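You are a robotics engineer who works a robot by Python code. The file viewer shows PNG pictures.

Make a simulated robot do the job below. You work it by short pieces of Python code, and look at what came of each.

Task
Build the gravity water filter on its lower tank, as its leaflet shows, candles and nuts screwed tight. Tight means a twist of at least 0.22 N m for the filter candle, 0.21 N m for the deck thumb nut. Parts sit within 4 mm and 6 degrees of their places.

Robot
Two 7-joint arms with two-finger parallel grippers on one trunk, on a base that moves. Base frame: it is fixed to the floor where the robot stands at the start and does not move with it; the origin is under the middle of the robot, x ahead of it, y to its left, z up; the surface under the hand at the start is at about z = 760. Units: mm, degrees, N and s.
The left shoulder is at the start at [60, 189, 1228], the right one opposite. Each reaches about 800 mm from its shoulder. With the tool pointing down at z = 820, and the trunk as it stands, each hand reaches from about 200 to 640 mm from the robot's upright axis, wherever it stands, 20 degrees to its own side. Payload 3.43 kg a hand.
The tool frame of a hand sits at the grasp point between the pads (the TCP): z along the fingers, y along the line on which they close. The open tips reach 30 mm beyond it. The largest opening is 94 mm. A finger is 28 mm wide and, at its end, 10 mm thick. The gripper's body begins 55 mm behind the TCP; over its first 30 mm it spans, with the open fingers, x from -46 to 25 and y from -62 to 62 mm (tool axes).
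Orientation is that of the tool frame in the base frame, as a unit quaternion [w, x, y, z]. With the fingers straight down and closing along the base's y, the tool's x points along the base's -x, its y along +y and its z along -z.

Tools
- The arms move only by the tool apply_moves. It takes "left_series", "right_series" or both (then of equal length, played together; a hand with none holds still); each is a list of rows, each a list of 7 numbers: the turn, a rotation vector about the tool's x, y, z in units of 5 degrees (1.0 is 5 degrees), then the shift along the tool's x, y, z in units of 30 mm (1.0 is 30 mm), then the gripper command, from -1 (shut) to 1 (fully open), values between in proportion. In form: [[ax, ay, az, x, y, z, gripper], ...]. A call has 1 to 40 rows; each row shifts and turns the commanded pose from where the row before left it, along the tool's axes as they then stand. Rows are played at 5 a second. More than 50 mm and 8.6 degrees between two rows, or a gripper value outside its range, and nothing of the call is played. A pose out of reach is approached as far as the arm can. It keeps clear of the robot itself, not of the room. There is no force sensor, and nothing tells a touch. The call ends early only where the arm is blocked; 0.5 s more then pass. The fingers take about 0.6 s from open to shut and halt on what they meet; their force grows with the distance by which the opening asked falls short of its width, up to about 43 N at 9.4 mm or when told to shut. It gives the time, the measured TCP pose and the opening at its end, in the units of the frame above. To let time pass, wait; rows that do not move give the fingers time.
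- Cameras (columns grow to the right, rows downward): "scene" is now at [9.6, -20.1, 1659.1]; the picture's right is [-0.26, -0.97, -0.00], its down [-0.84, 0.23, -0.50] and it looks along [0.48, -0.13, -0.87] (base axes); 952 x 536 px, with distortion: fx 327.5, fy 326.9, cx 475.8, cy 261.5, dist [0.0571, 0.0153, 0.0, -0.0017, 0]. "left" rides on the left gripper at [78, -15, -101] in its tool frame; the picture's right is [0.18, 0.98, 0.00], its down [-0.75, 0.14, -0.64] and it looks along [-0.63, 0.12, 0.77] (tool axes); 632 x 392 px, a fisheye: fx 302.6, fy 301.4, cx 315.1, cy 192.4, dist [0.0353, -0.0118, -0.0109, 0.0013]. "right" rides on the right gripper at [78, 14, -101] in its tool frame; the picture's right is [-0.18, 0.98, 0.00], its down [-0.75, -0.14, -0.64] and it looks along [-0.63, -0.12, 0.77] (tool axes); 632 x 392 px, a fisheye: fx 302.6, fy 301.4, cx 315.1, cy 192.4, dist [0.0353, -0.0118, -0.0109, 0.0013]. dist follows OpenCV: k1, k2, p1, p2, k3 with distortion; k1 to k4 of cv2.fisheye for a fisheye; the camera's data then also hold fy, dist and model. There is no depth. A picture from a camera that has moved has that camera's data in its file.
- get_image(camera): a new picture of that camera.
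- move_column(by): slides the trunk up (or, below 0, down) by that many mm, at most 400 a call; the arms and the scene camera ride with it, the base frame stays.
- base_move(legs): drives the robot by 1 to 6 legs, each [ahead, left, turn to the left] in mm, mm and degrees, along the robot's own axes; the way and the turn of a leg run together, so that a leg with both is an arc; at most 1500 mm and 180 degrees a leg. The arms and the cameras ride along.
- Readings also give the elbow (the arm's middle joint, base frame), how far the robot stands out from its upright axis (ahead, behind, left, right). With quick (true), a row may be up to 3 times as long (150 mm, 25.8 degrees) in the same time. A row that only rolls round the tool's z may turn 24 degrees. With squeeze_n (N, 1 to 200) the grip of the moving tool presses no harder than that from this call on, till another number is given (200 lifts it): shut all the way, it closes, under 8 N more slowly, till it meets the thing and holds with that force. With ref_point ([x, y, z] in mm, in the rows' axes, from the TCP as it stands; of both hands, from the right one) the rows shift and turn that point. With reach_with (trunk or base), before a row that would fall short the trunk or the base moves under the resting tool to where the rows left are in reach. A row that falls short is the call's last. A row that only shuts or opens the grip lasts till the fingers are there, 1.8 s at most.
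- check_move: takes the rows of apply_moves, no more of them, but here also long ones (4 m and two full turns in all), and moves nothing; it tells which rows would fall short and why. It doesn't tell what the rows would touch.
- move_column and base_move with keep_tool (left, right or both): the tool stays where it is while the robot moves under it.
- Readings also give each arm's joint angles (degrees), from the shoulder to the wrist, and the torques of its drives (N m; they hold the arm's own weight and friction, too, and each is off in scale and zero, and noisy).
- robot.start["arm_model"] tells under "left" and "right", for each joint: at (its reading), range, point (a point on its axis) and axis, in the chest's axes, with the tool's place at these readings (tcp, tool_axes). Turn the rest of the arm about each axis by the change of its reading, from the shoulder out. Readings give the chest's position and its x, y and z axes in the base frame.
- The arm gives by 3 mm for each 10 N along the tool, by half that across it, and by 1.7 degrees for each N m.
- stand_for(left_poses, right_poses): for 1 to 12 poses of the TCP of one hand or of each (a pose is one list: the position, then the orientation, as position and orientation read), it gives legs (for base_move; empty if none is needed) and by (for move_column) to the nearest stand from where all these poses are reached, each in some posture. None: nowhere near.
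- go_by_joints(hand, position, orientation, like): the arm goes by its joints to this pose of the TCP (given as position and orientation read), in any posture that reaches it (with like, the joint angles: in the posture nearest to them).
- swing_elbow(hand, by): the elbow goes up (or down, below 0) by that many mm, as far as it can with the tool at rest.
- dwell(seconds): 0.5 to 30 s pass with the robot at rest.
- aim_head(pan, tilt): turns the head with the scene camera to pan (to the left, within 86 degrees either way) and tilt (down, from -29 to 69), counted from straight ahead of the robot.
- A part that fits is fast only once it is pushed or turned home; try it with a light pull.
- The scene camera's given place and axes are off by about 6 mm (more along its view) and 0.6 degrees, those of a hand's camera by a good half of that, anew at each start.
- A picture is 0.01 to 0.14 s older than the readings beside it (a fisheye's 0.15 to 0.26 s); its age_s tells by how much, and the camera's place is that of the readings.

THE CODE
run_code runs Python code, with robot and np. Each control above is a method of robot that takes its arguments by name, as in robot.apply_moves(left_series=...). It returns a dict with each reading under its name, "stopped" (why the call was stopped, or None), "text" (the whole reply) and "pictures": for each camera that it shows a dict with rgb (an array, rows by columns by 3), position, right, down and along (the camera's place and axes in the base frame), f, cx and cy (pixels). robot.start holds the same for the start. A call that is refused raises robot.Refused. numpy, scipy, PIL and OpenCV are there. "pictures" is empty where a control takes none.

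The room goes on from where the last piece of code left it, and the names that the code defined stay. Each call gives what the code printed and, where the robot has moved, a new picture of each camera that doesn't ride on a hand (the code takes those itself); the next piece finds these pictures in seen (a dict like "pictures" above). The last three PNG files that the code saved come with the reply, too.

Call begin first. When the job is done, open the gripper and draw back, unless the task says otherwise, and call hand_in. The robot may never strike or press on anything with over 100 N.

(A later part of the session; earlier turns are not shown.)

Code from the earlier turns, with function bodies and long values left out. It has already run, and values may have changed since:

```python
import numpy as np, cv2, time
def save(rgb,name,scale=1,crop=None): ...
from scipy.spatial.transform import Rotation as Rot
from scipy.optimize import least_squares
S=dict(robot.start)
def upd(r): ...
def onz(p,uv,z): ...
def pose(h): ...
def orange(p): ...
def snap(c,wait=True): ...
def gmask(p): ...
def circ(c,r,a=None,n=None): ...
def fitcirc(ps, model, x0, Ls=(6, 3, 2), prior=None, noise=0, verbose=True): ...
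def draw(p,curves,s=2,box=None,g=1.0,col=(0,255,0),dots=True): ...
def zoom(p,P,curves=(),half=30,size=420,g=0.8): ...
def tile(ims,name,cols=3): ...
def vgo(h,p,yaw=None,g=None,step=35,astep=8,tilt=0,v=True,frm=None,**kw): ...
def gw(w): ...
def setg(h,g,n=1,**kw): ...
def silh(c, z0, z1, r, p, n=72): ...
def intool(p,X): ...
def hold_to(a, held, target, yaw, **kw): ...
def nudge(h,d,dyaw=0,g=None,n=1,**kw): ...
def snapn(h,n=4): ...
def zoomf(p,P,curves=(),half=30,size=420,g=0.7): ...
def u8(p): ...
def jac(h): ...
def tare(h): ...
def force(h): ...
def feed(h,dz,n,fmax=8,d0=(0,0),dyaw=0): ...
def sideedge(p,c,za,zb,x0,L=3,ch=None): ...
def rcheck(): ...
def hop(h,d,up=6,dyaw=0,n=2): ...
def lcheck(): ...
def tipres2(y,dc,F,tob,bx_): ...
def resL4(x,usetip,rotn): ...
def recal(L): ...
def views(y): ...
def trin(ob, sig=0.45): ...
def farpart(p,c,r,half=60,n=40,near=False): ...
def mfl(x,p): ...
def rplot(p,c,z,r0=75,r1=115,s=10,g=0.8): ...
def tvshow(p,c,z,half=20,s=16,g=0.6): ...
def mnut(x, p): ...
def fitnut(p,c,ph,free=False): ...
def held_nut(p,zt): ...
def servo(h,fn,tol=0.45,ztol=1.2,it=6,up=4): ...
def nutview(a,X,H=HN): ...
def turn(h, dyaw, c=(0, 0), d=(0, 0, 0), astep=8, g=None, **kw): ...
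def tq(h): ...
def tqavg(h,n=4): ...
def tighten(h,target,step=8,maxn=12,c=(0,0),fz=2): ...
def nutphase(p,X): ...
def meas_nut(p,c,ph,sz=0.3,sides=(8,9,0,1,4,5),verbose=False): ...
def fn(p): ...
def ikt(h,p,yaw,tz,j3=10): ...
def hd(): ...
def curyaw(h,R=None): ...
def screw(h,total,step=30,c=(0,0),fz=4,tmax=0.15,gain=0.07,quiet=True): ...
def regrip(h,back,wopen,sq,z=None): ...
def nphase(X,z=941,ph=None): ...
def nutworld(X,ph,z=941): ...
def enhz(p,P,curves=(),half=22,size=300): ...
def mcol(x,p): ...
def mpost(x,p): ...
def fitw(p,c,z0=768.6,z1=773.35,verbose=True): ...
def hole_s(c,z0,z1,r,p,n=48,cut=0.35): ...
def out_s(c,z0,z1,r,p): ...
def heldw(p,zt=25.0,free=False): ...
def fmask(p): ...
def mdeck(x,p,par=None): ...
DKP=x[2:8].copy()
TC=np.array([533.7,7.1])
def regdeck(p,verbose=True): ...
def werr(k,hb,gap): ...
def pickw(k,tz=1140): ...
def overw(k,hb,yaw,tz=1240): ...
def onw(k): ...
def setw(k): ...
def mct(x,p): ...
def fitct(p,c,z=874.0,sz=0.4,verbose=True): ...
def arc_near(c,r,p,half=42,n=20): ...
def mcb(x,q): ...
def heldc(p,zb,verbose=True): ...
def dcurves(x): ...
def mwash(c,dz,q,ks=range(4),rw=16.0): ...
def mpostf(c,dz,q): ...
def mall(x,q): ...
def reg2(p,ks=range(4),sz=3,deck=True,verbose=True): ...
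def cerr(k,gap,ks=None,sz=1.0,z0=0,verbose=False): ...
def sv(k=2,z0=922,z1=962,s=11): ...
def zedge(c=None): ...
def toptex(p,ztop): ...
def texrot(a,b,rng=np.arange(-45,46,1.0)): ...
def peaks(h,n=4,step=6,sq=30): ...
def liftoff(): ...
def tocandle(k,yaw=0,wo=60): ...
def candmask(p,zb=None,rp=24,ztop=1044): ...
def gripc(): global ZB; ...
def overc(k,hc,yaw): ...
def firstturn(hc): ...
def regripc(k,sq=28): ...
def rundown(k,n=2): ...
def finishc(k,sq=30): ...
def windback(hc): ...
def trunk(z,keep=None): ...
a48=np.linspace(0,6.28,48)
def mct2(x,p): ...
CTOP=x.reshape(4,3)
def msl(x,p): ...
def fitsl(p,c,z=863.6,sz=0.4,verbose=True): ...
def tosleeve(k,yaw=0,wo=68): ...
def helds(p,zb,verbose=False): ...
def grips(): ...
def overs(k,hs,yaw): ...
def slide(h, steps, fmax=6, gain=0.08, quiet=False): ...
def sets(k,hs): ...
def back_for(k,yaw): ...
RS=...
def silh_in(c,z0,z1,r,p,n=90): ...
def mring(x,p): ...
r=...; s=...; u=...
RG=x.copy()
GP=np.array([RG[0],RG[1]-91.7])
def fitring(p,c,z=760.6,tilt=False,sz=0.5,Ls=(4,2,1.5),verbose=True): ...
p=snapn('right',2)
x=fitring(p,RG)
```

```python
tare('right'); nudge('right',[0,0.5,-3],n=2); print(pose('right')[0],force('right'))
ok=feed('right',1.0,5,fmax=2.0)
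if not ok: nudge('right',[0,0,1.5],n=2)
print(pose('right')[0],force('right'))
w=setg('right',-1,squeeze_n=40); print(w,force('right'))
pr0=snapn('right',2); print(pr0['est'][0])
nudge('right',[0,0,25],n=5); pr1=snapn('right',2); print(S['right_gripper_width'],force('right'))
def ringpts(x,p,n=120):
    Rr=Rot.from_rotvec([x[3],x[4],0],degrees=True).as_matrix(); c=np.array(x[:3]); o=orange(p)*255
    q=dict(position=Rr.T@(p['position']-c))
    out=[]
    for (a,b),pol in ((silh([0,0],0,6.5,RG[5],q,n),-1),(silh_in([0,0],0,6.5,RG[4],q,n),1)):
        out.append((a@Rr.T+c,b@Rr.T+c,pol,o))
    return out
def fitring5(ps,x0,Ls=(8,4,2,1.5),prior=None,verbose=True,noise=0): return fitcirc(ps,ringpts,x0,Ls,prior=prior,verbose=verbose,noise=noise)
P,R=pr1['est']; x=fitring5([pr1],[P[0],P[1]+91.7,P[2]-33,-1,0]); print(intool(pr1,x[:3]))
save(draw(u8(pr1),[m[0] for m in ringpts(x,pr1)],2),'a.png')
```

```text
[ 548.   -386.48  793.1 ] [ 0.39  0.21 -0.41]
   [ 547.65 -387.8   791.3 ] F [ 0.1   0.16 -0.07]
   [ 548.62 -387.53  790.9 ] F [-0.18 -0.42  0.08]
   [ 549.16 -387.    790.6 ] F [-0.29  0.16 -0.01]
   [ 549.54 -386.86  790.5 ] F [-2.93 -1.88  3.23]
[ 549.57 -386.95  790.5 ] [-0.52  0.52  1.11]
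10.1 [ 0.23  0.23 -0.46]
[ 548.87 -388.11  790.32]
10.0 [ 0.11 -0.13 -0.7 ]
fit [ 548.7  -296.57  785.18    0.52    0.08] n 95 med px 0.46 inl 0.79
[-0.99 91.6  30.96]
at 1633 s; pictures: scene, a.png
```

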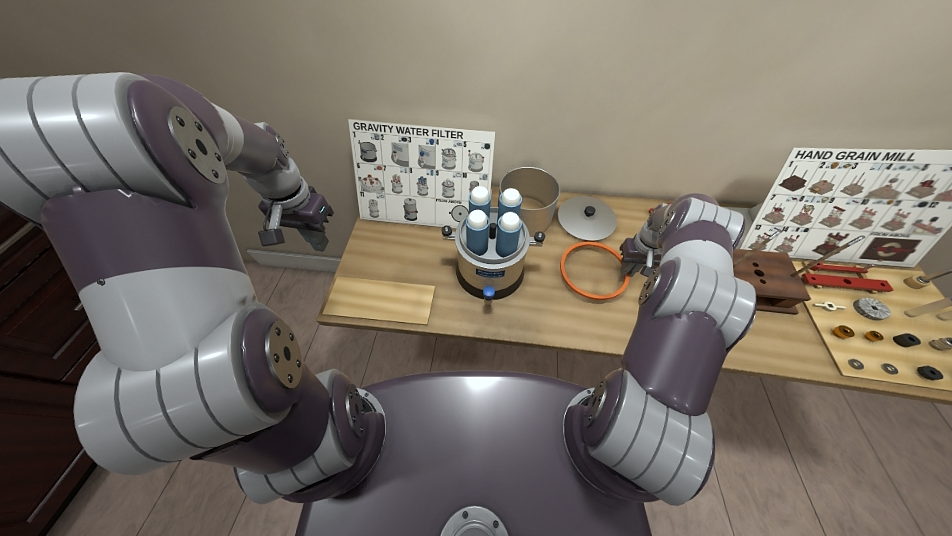

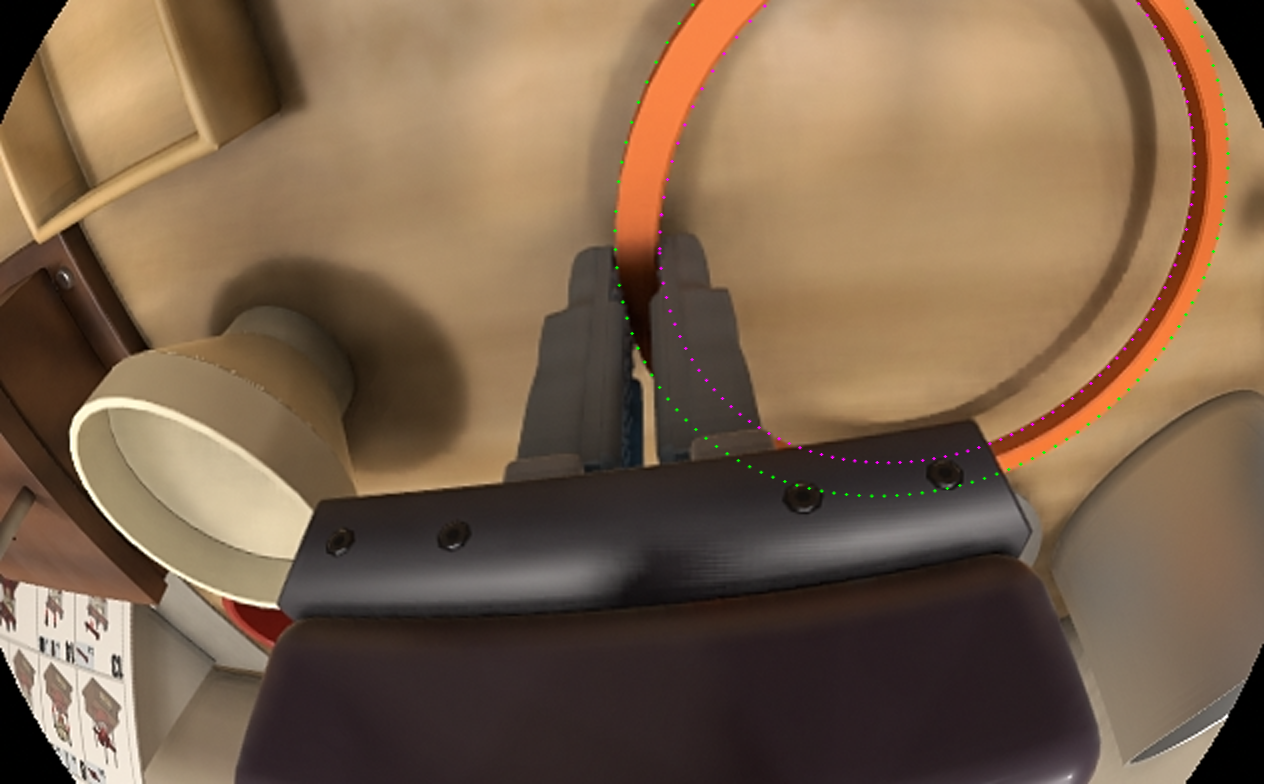

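```python
HR=intool(pr1,x[:3])
vgo('right',[535,-370,930],0,step=15)
trunk(1355)
p=snapn('right',2); print(p['est'][0]); assert p['est'][0][2]>1088
hold_to(p,HR,[TC[0]+0.5,TC[1]+0.5,1062],0,step=15)
pa=snapn('right',2); P,R=pa['est']; x=fitring5([pa],[*(P+R@HR),0,0],Ls=(4,2,1.5)); print(intool(pa,x[:3]),S['right_gripper_width'])
save(draw(u8(pa),[m[0] for m in ringpts(x,pa)]+[circ(c,18.2,a48[::2]) for c in CTOP],2),'a.png')
```

```text
right at [ 535.95 -366.8   929.8 ] err [ 0.95  3.2  -0.2 ] [-0.36  0.05 -0.43] w 10.0 j [27.8, 49.0, 24.0, 64.0, -0.4, 42.9, -21.4]
trunk 1352.7 None [ 378.25  352.36 1242.9 ] [ 537.8  -368.01 1091.5 ]
[ 536.9  -367.97 1090.89]
right at [ 533.48  -86.35 1095.5 ] err [ 0.27 -2.35  2.54] [ 0.29 -0.3  -0.09] w 10.0 j [-6.1, 41.5, 28.4, 72.0, 0.4, 37.6, 11.5]
fit [ 534.32    5.35 1065.3     0.46   -0.24] n 97 med px 0.39 inl 0.74
[-1.3  91.59 30.98] 10.0
at 1644 s; pictures: scene, a.png
```

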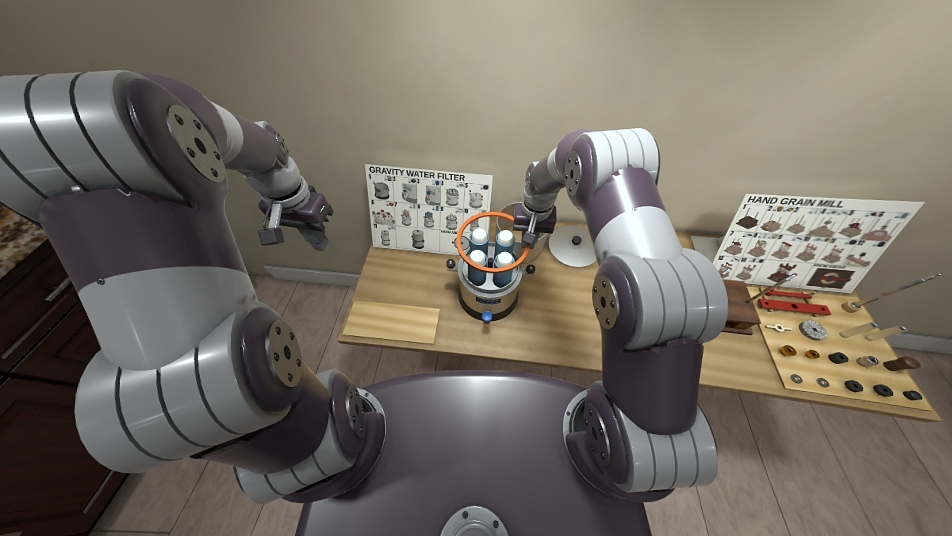

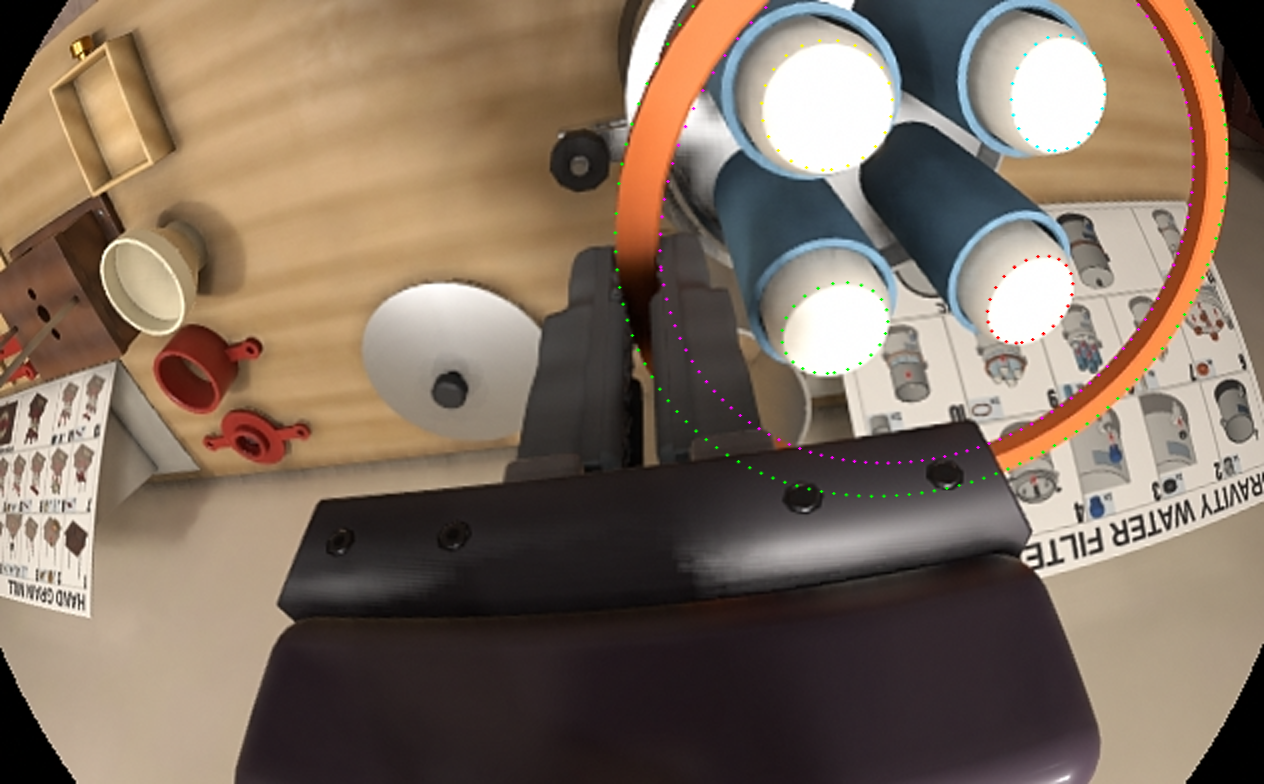

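```python
hold_to(pa,HR,[TC[0]+0.5,TC[1]+1.5,1050],0,step=6)
slide('right',[10]*7,fmax=3)
vgo('left',[430,230,1120],-60,g=1,v=False)
vgo('left',[520,150,1075],-80,g=1)
pl=snapn('left',2); pr=snapn('right',2); P,R=pr['est']; print(P+R@HR)
xl=fitring5([pl],[*(P+R@HR),0,0],Ls=(4,2,1.5))
tile([draw(u8(q),[m[0] for m in ringpts(xl,q)]+[circ([*TC,945],84.8)],1.3) for q in(pl,pr)],'a.png',2)
```

```text
right at [ 532.    -81.67 1079.8 ] err [-1.21  1.33 -1.16] [ 0.02 -0.11  0.02] w 10.0 j [-6.6, 43.9, 28.6, 70.5, 0.0, 36.8, 12.3]
[[ 532.7  -82.1 1070.9   -0.3    0.1   -0.1]
 [ 531.4  -82.3 1059.7    0.3   -0.    -0.5]
 [ 532.7  -82.9 1050.2   -0.     0.3   -0.1]
 [ 532.2  -82.4 1040.8    0.    -0.     0.6]
 [ 533.4  -80.7 1030.9   -0.    -0.4   -0. ]
 [ 531.5  -81.8 1020.6    0.6   -0.2   -0.6]
 [ 532.8  -81.3 1012.    -0.7    1.1    0.7]]
left at [ 522.73  148.71 1075.2 ] err [ 2.73 -1.29  0.2 ] [ 0.1  -0.06  0.29] w 93.7 j [-11.0, 46.3, 29.9, 63.6, -0.2, 39.9, -74.3]
[533.98   8.58 980.47]
fit [ 524.63   17.89 1003.05   -3.51    4.44] n 70 med px 0.28 inl 0.9
at 1656 s; pictures: scene, a.png
```

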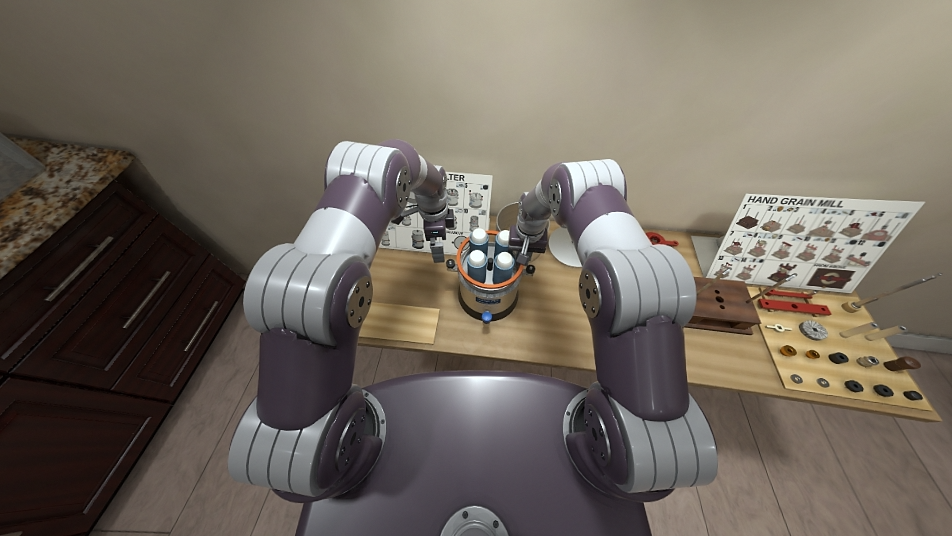

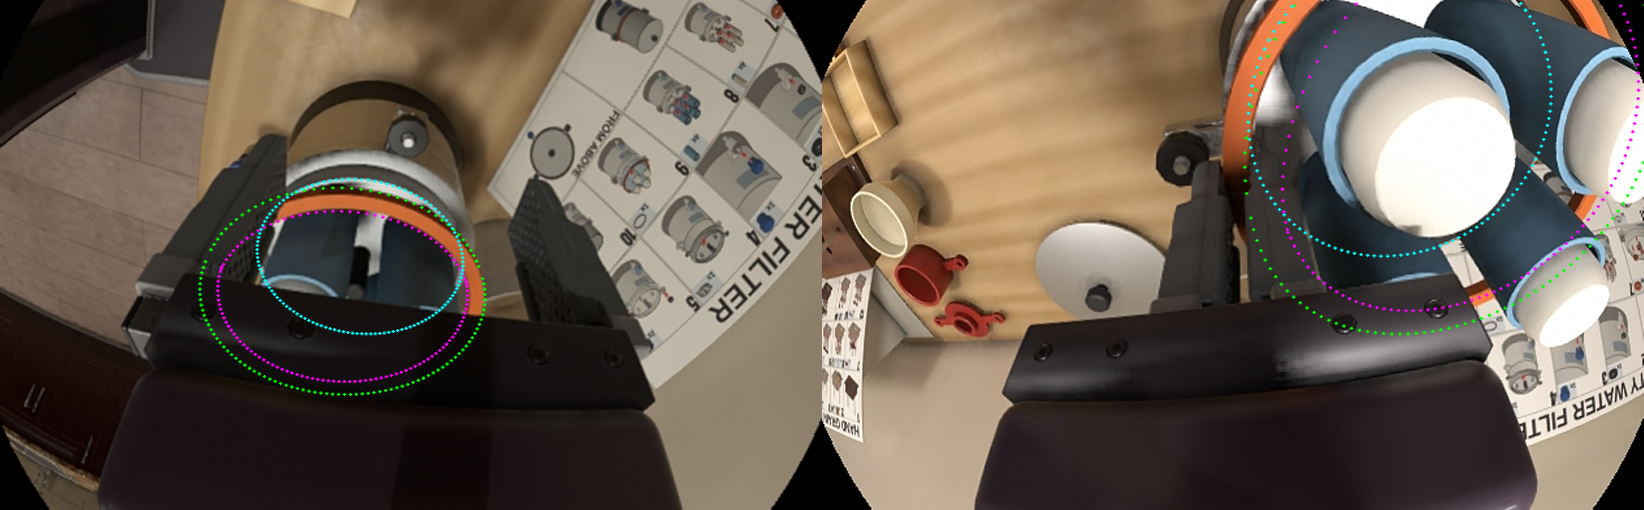

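```python
vgo('left',[545,150,1090],0,g=-1)
slide('right',[5,4,3,3],fmax=2.5)
pl=snapn('left',2); pr=snapn('right',2); P,R=pr['est']; c0=P+R@HR; print(P,c0)
PLACED=[0,1,2,3]
ql=candmask(pl,None,29,1047)
xl=fitring5([ql],[*c0,0.4,0],Ls=(4,2,1.5),prior=lambda x:[(x[2]-c0[2])/0.7,(x[3]-0.4)/0.4,x[4]/0.4])
ql2=dict(ql); ql2['mask']=np.maximum(ql['mask'],cv2.dilate((orange(pl)>0.3).astype(np.uint8),np.ones((5,5),np.uint8)))
xd=regdeck(ql2); print('ring - deck',xl[:2]-xd[:2])
save(draw(u8(pl),[m[0] for m in ringpts(xl,pl)]+[m[0] for m in mdeck(xd,pl,DKP)],3.5,(60,0,450,260),0.8),'a.png')
```

```text
left at [ 544.33  150.47 1091.1 ] err [-0.67  0.47  1.1 ] [-0.02  0.11  0.13] w 0.0 j [-10.8, 50.0, 25.5, 58.6, -0.1, 45.9, 5.2]
[[ 532.8  -82.1 1007.1    0.2    0.2   -0.2]
 [ 532.1  -81.4 1001.7   -0.5   -0.2    0.9]
 [ 533.2  -81.7  997.5    0.2   -0.3   -0.6]
 [ 532.5  -81.8  996.     0.2    0.4   -0.5]]
[532.7  -81.14 996.18] [533.67  10.45 965.22]
fit [531.5    9.67 965.04   0.17  -2.92] n 65 med px 0.32 inl 0.95
fit [532.17   8.02   1.07] n 40 med px 0.38 inl 0.8
ring - deck [-0.67  1.65]
at 1663 s; pictures: scene, a.png
```

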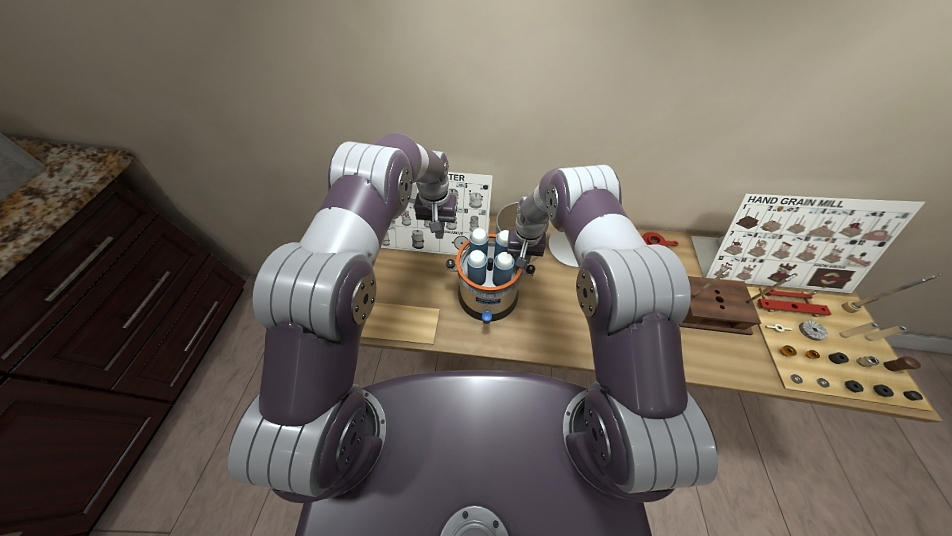

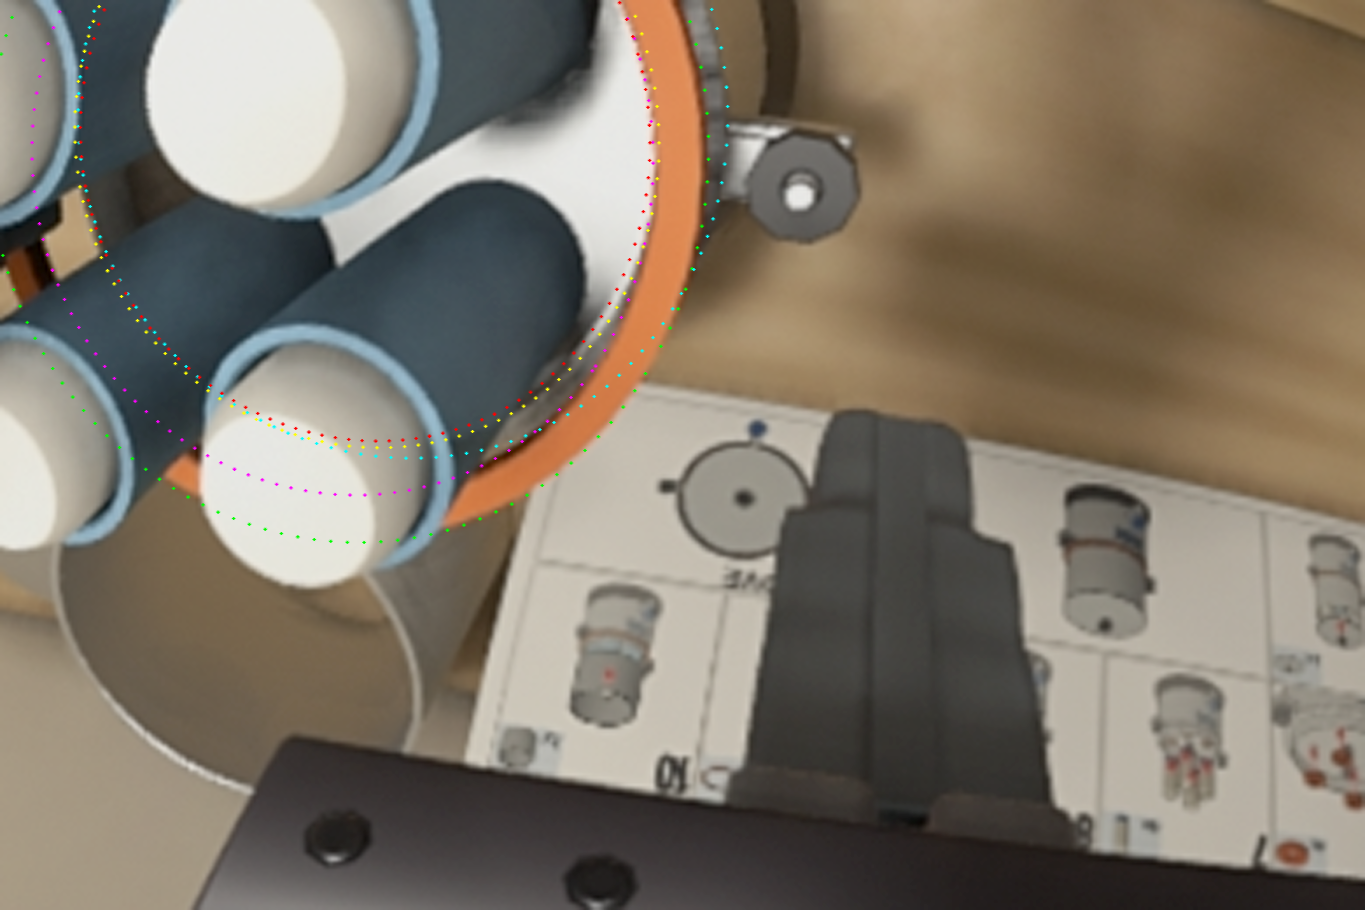

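```python
hop('right',[0.6,-0.3,-0.5],up=3)
pr=snapn('right',2); P,R=pr['est']; print(P,P+R@HR)
ims=[]
for sq in (12,7,4):
    w=setg('right',-1,n=5,squeeze_n=sq); pl=snapn('left',2); print(sq,w,S['right_gripper_width'])
    ims.append(draw(u8(pl),[m[0][::2] for m in ringpts(xl,pl)],2,(60,0,350,200),0.8))
tile(ims,'a.png',3)
```

```text
[532.26 -82.19 995.4 ] [533.39   9.44 964.53]
12 10.5 10.5
7 10.5 10.5
4 11.1 11.1
at 1669 s; pictures: scene, a.png
```

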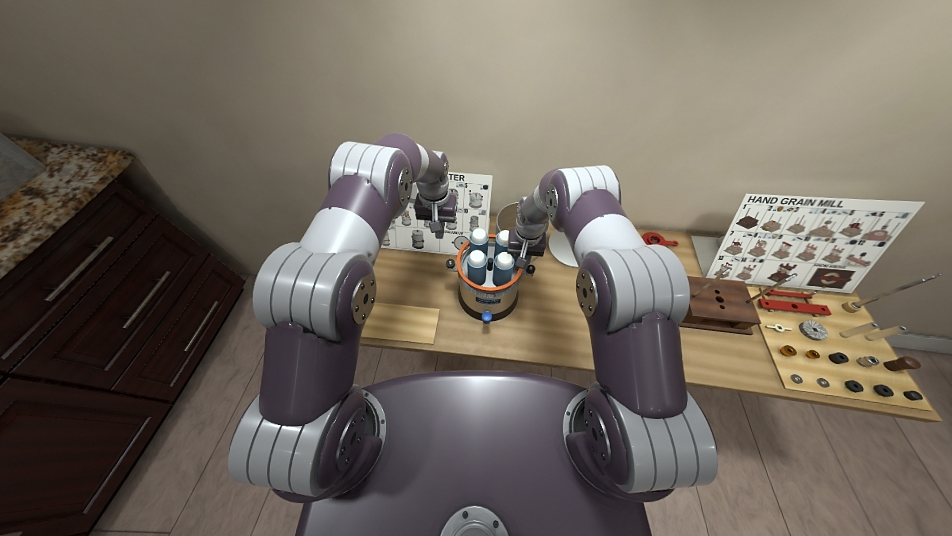

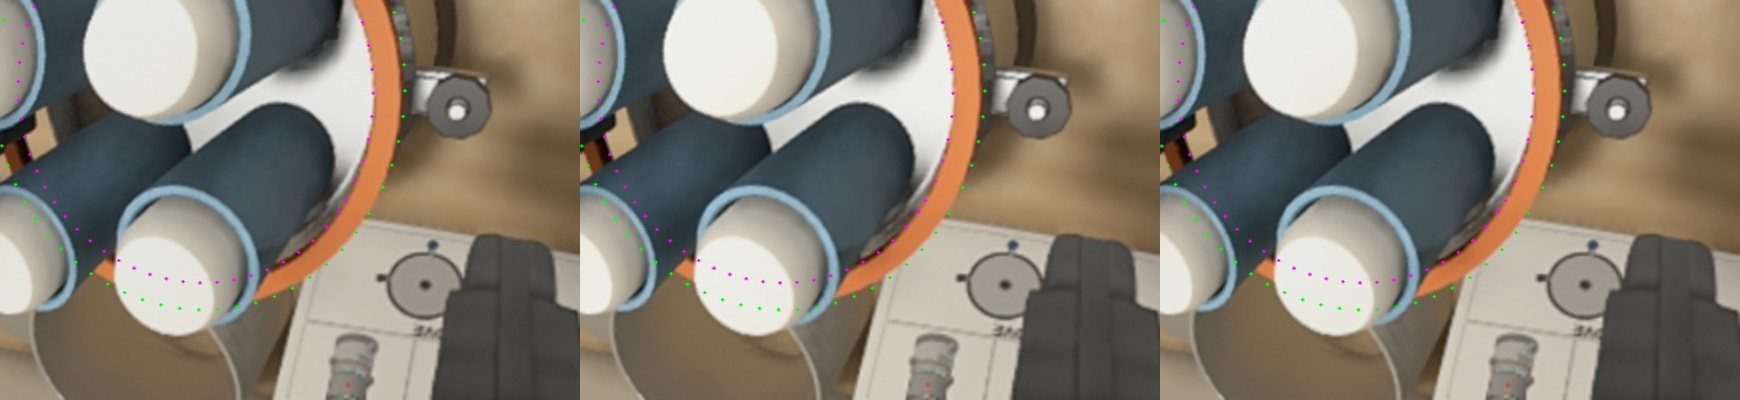

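```python
ims=[]
for sq in (3,2.3,1.7):
    w=setg('right',-1,n=8,squeeze_n=sq); pl=snapn('left',2); print(sq,w,S['right_gripper_width'])
    ims.append(draw(u8(pl),[m[0][::2] for m in ringpts(xl,pl)],2,(60,0,350,200),0.8))
tile(ims,'a.png',3)
ps=snap('scene'); save(zoom(ps,[*TC,960],[],60,900,0.9),'b.png')
```

```text
3 11.1 11.1
2.3 11.1 11.1
1.7 11.1 11.1
at 1676 s; pictures: scene, a.png, b.png
```

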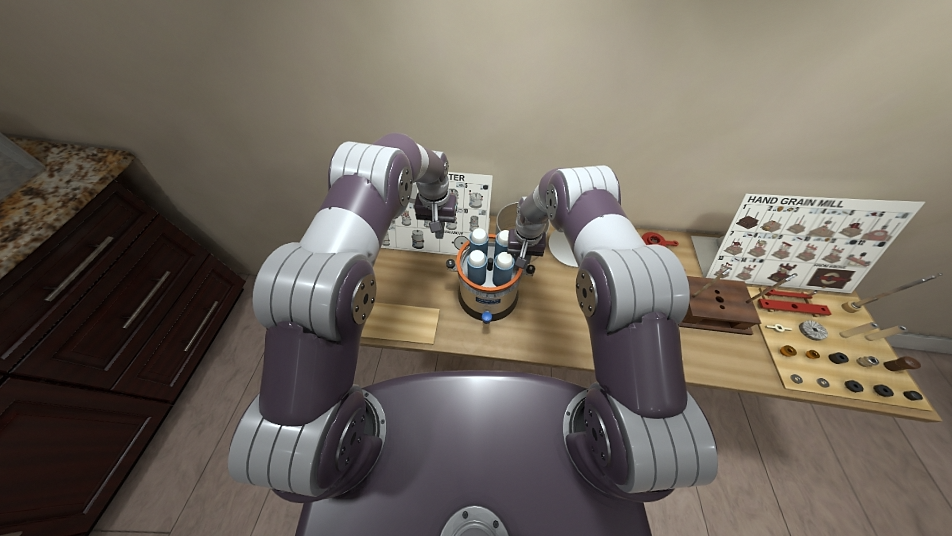

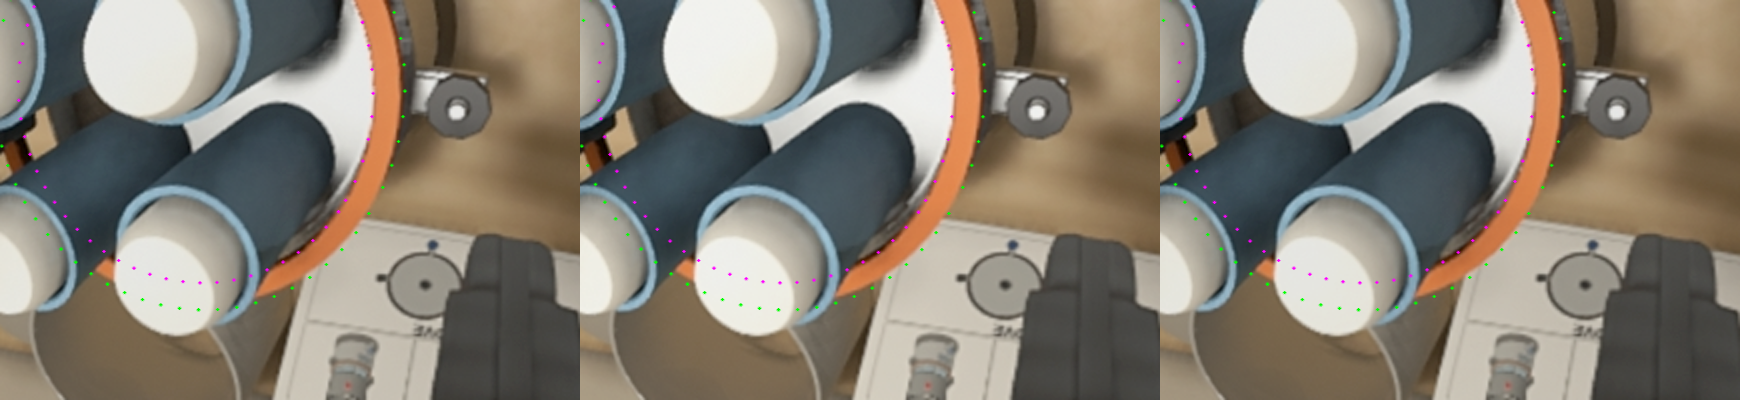

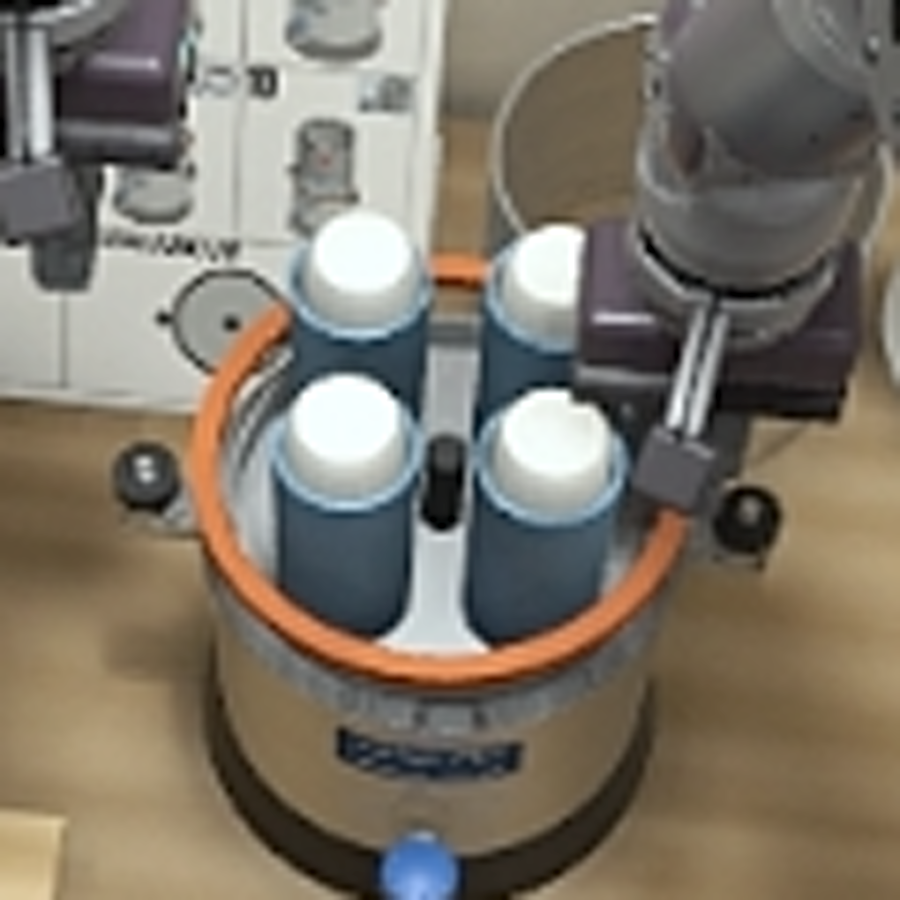

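```python
pr=snapn('right',2); P,R=pr['est']; c0=P+R@HR
qr=candmask(pr,None,29,1047)
g0=P+R@np.array([0,0,30.3])
def pri(x):
    Rr=Rot.from_rotvec([x[3],x[4],0],degrees=True).as_matrix(); g=np.array(x[:3])+Rr@np.array([-1.1,-91.6,0]); return (g-g0)/0.4
xr=fitring5([qr,candmask(pl,None,29,1047)],[c0[0],c0[1],c0[2]-4,-2.5,0],Ls=(6,4,2,1.5),prior=pri,noise=0.7)
print('far side z',xr[2]+92*np.sin(np.radians(xr[3])))
tile([draw(u8(q),[m[0] for m in ringpts(xr,q)],1.3) for q in(pl,pr)],'a.png',2)
```

```text
fit [532.86   9.4  965.95   0.36  -1.95] n 94 med px 0.37 inl 0.96
far side z 966.5333152375779
at 1676 s; pictures: scene, a.png
```

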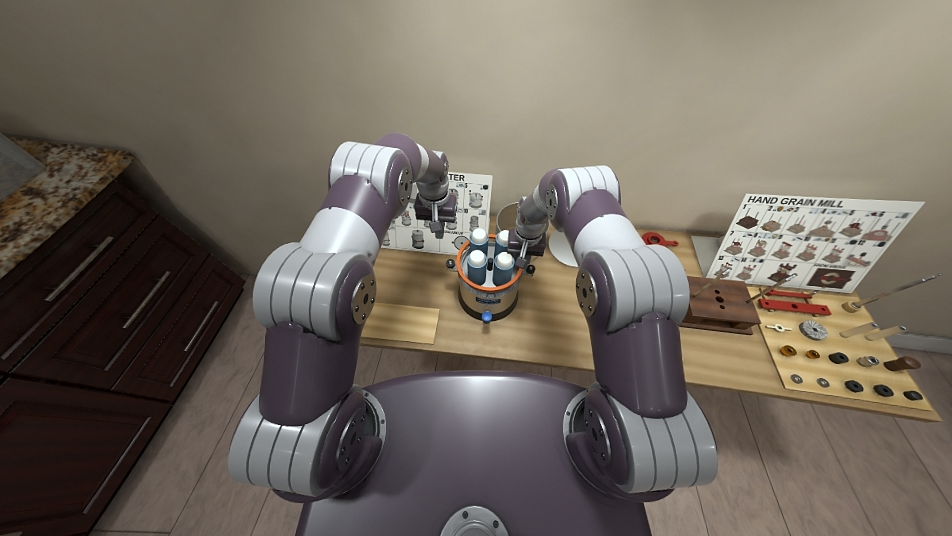

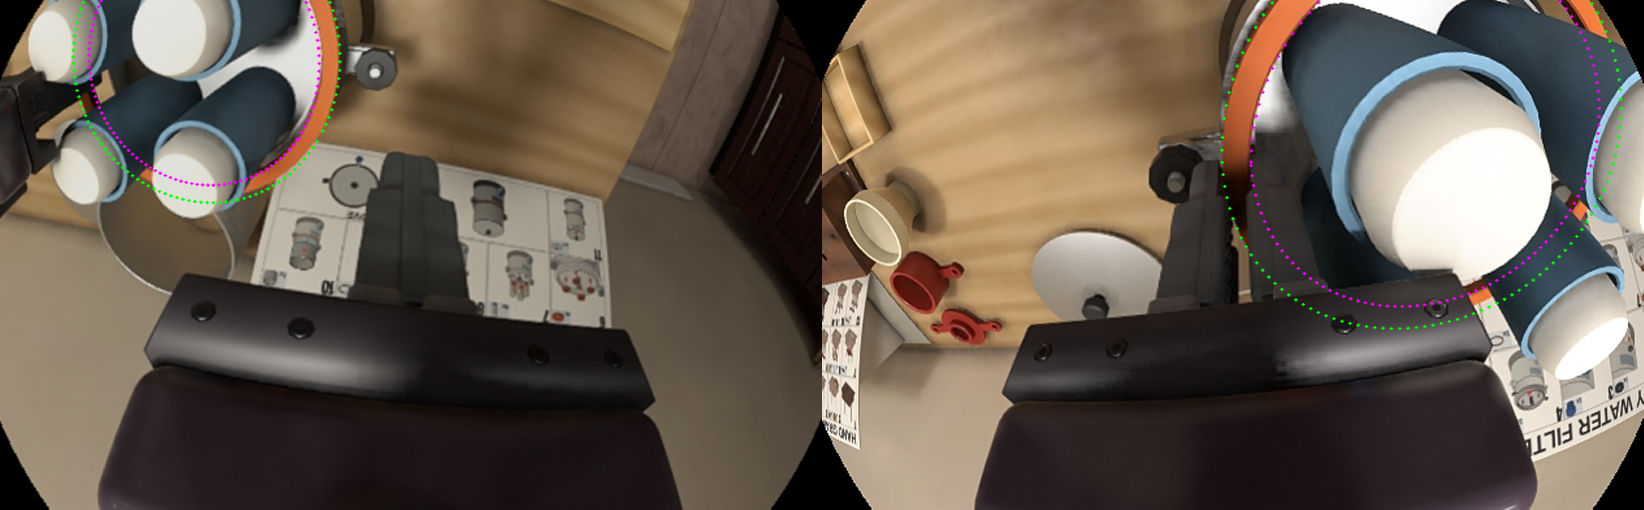

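```python
setg('right',-1,squeeze_n=10); print(force('right'))
plA=snapn('left',3)
vgo('left',[450,75,1095],-25)
plB=snapn('left',3); pr=snapn('right',3); P,R=pr['est']; g0=P+R@np.array([0,0,30.3]); print(P+R@HR)
def prep(q):
    a=candmask(q,None,29,1047); b=dict(a); b['mask']=np.maximum(a['mask'],cv2.dilate((orange(q)>0.3).astype(np.uint8),np.ones((5,5),np.uint8))); return a,b
def shift(q,d): 
    r=dict(q); r['position']=q['position']-np.array(d); return r
QS=[]
for q in (plA,plB):
    a,b=prep(q); xd=regdeck(b); QS.append(shift(a,[xd[0]-TC[0],xd[1]-TC[1],xd[2]]))
xr=fitring5(QS,[*(P+R@HR),0,0],Ls=(4,2,1.5),prior=lambda x:[(x[2]-92*np.sin(np.radians(x[3]))-g0[2])/0.8]); print('ring-deck',xr[:2]-TC)
tile([draw(u8(q),[m[0][::2] for m in ringpts(xr,q)]+[m[0][::2] for m in mdeck([*TC,0],q,DKP)],2.5,(60,0,400,250),0.8) for q in QS],'a.png',2)
```

```text
[-0.04 -0.1   0.28]
left at [ 447.28   73.47 1095.6 ] err [-2.72 -1.53  0.6 ] [ 0.22 -0.12 -0.01] w 0.0 j [-22.3, 32.9, 36.4, 77.9, -0.5, 32.5, -7.9]
[533.47   9.4  963.49]
fit [532.06   8.11   0.99] n 41 med px 0.41 inl 0.88
fit [532.3    6.04   0.24] n 50 med px 0.26 inl 0.96
fit [532.4    8.8  964.14  -0.05  -1.08] n 156 med px 0.41 inl 0.88
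ring-deck [-1.3  1.7]
at 1679 s; pictures: scene, a.png
```

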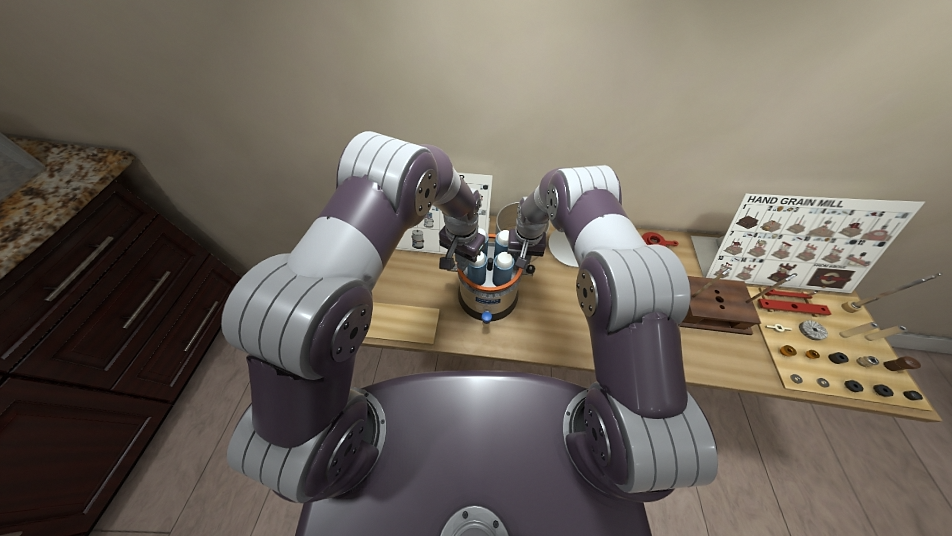

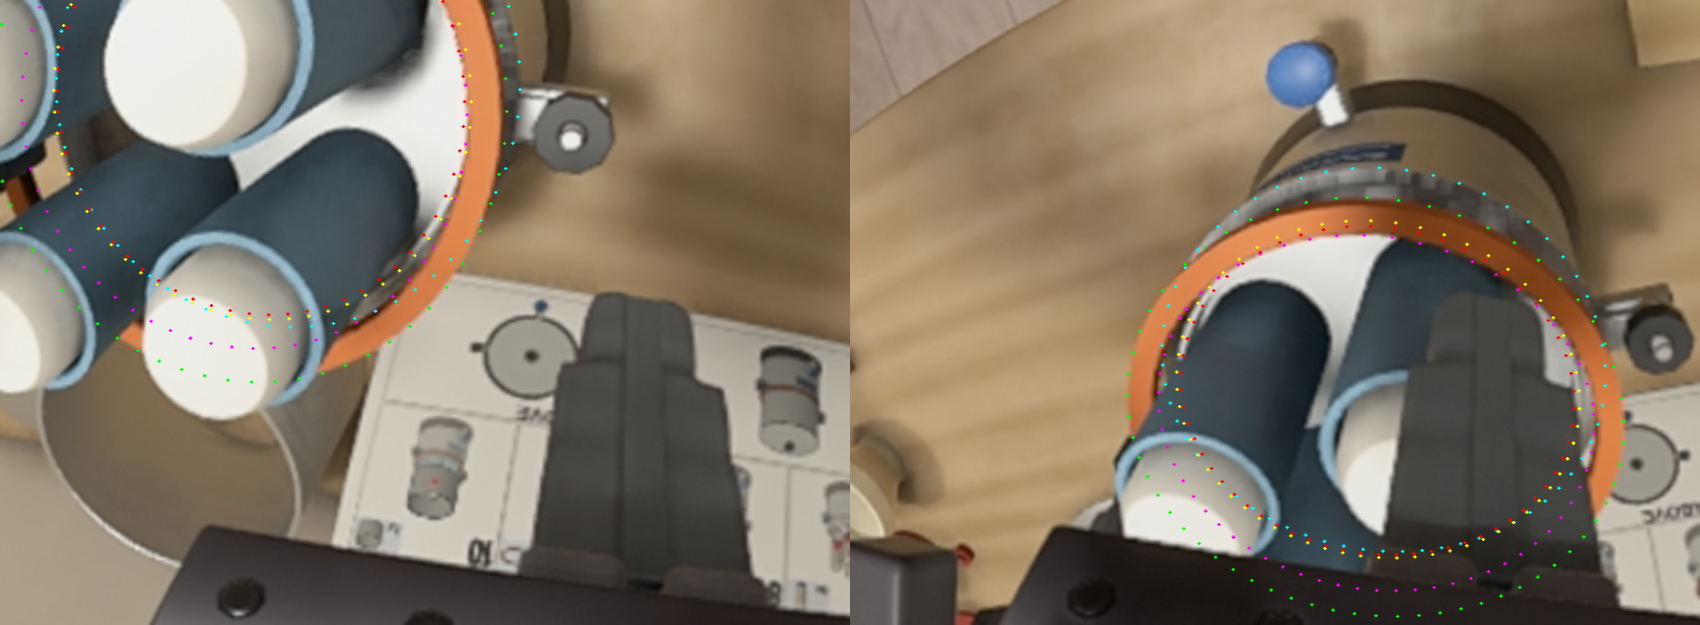

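```python
setg('right',-1,squeeze_n=25)
def ringB(q):
    a,b=prep(q); return fitring5([a],xb0,Ls=(3,2,1.5),prior=lambda x:[(x[2]-xb0[2])/0.7,(x[3]-xb0[3])/0.1,(x[4]-xb0[4])/0.1],verbose=False)
xb0=xr.copy(); xb0=ringB(plB); print(xb0)
want=np.array([1.0,-1.2])
for i in range(4):
    q=snapn('left',2); d=ringB(q)[:3]-xb0[:3]; e=want-d[:2]; print('moved',d,'left to go',e,pose('right')[0])
    if np.hypot(*e)<0.45: break
    hop('right',[e[0]*.9,e[1]*.9,0],up=4)
```

```text
[530.99   8.4  964.82  -0.82  -1.08]
moved [ 0.4   0.6  -0.31] left to go [ 0.6 -1.8] [531.52 -82.93 994.8 ]
moved [ 0.97 -1.38 -0.12] left to go [0.03 0.18] [533.88 -83.2  996.4 ]
at 1682 s; pictures: scene
```

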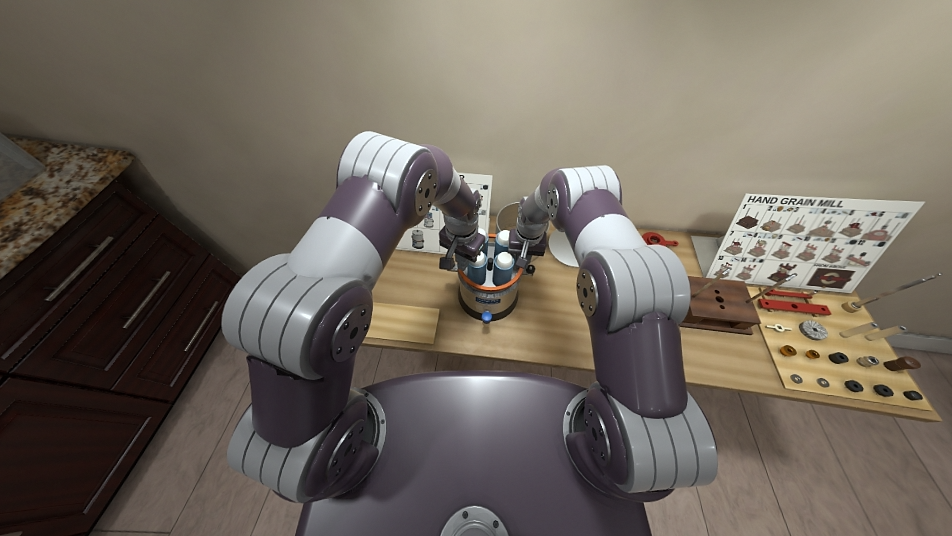

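```python
setg('right',-1,squeeze_n=5)
setg('right',gw(19),n=3); upd(robot.dwell(seconds=1))
q=snapn('left',2); ps=snap('scene')
qs=shift(q,[-1.4,-1.06,0.24])
x=fitring5([prep(qs)[0]],[*TC,926,0,0],Ls=(6,4,2,1.5))
tile([draw(u8(qs),[m[0][::2] for m in ringpts([*TC,925.7,0,0],qs)],2.5,(60,0,400,280),0.8),cv2.resize(zoom(ps,[*TC,960],[],60,850,0.9),(850,850))[80:780]],'a.png',2)
```

```text
fit [532.4    7.6  926.37   0.73   2.69] n 109 med px 0.29 inl 0.91
at 1685 s; pictures: scene, a.png
```

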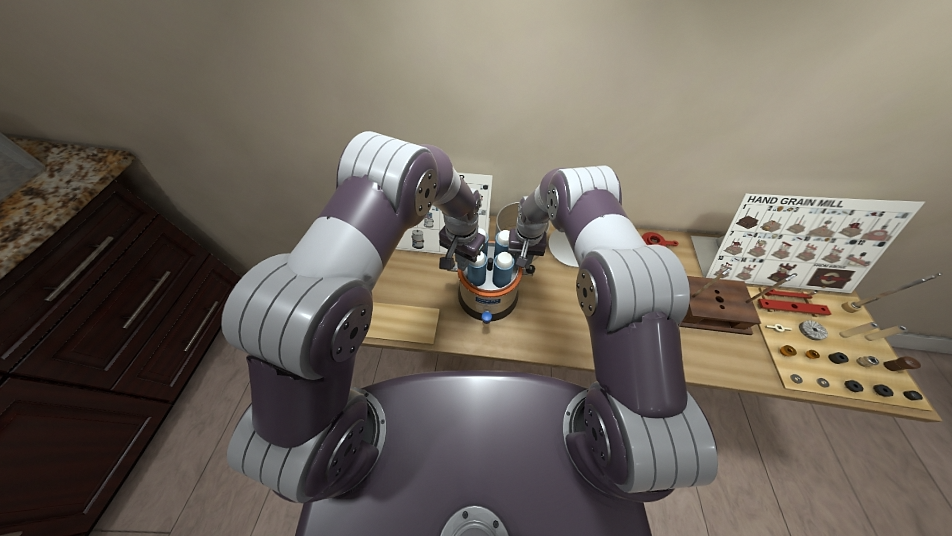

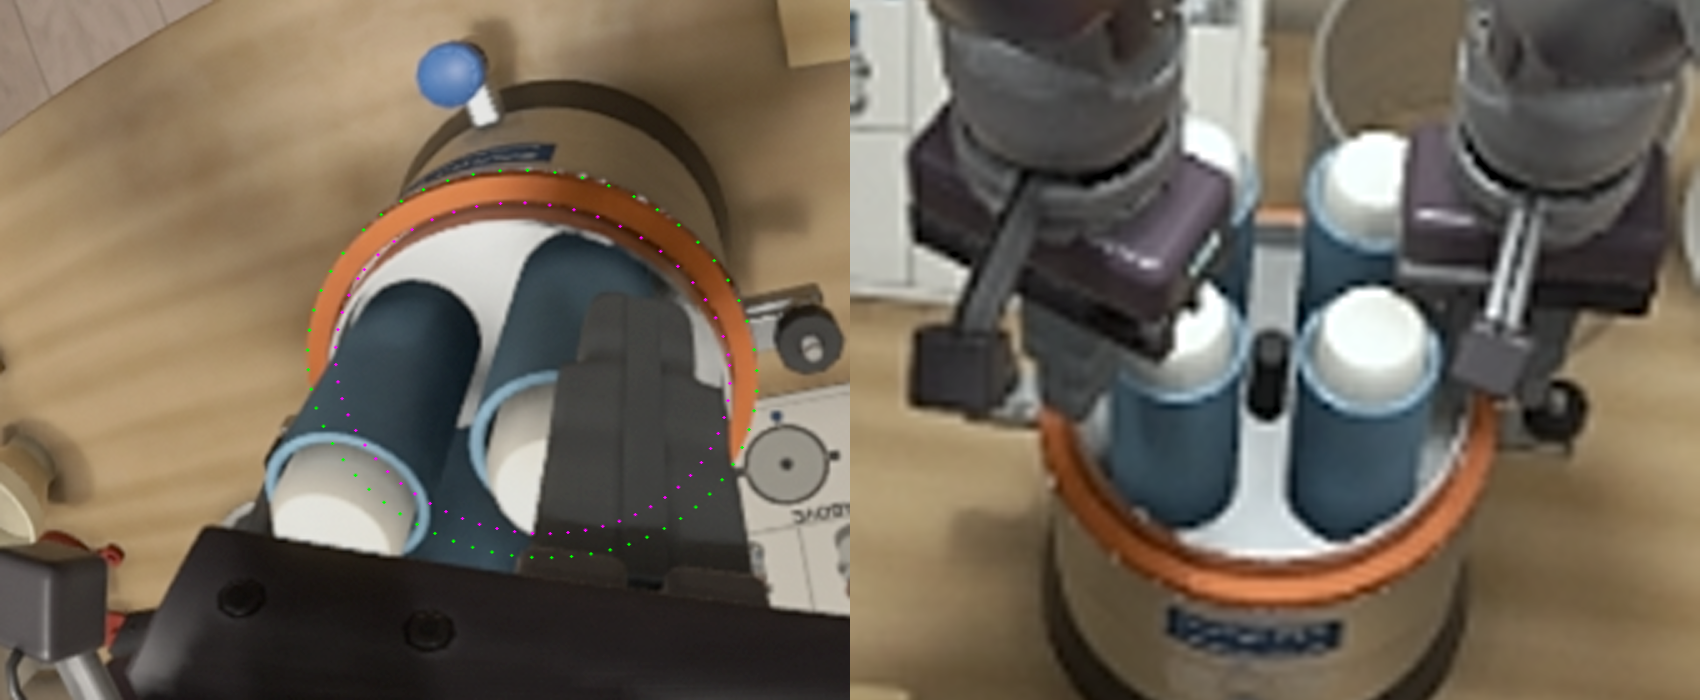

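```python
nudge('right',[0,0,100],n=4,squeeze_n=200)
vgo('left',[400,300,1150],0,v=False)
RV=[]
for (x,y,z,yw) in [(540,-60,1100,90),(565,-10,1100,165),(560,20,1100,-120)]:
    vgo('right',[x,y,z],yw,g=1); RV.append(snapn('right',2))
xr=fitring5([candmask(q,None,29,1047) for q in RV],[*TC+0.4,925.7,0,0],Ls=(4,2,1.5),noise=0.5)
tile([draw(u8(q),[m[0][::3] for m in ringpts([*TC+0.4,925.7,0,0],q)[:1]],2.4,(140,0,500,250),0.8) for q in RV],'a.png',2)
```

```text
right at [ 538.5   -62.04 1099.5 ] err [-1.5  -2.04 -0.5 ] [-0.1  -0.35  0.22] w 93.7 j [-9.0, 43.5, 26.6, 69.4, -0.3, 40.2, -75.2]
right at [ 565.87   -9.44 1101.1 ] err [0.87 0.56 1.1 ] [-0.01  0.23 -0.11] w 93.7 j [-13.7, 53.2, 20.2, 58.2, 0.2, 48.5, -145.6]
right at [ 560.39   19.63 1100.4 ] err [ 0.39 -0.37  0.4 ] [ 0.16 -0.01 -0.1 ] w 93.7 j [-17.0, 54.3, 19.3, 57.0, 0.0, 49.1, 142.8]
fit [533.13   7.36 927.43  -0.26   0.82] n 334 med px 0.33 inl 0.84
at 1703 s; pictures: scene, a.png
```

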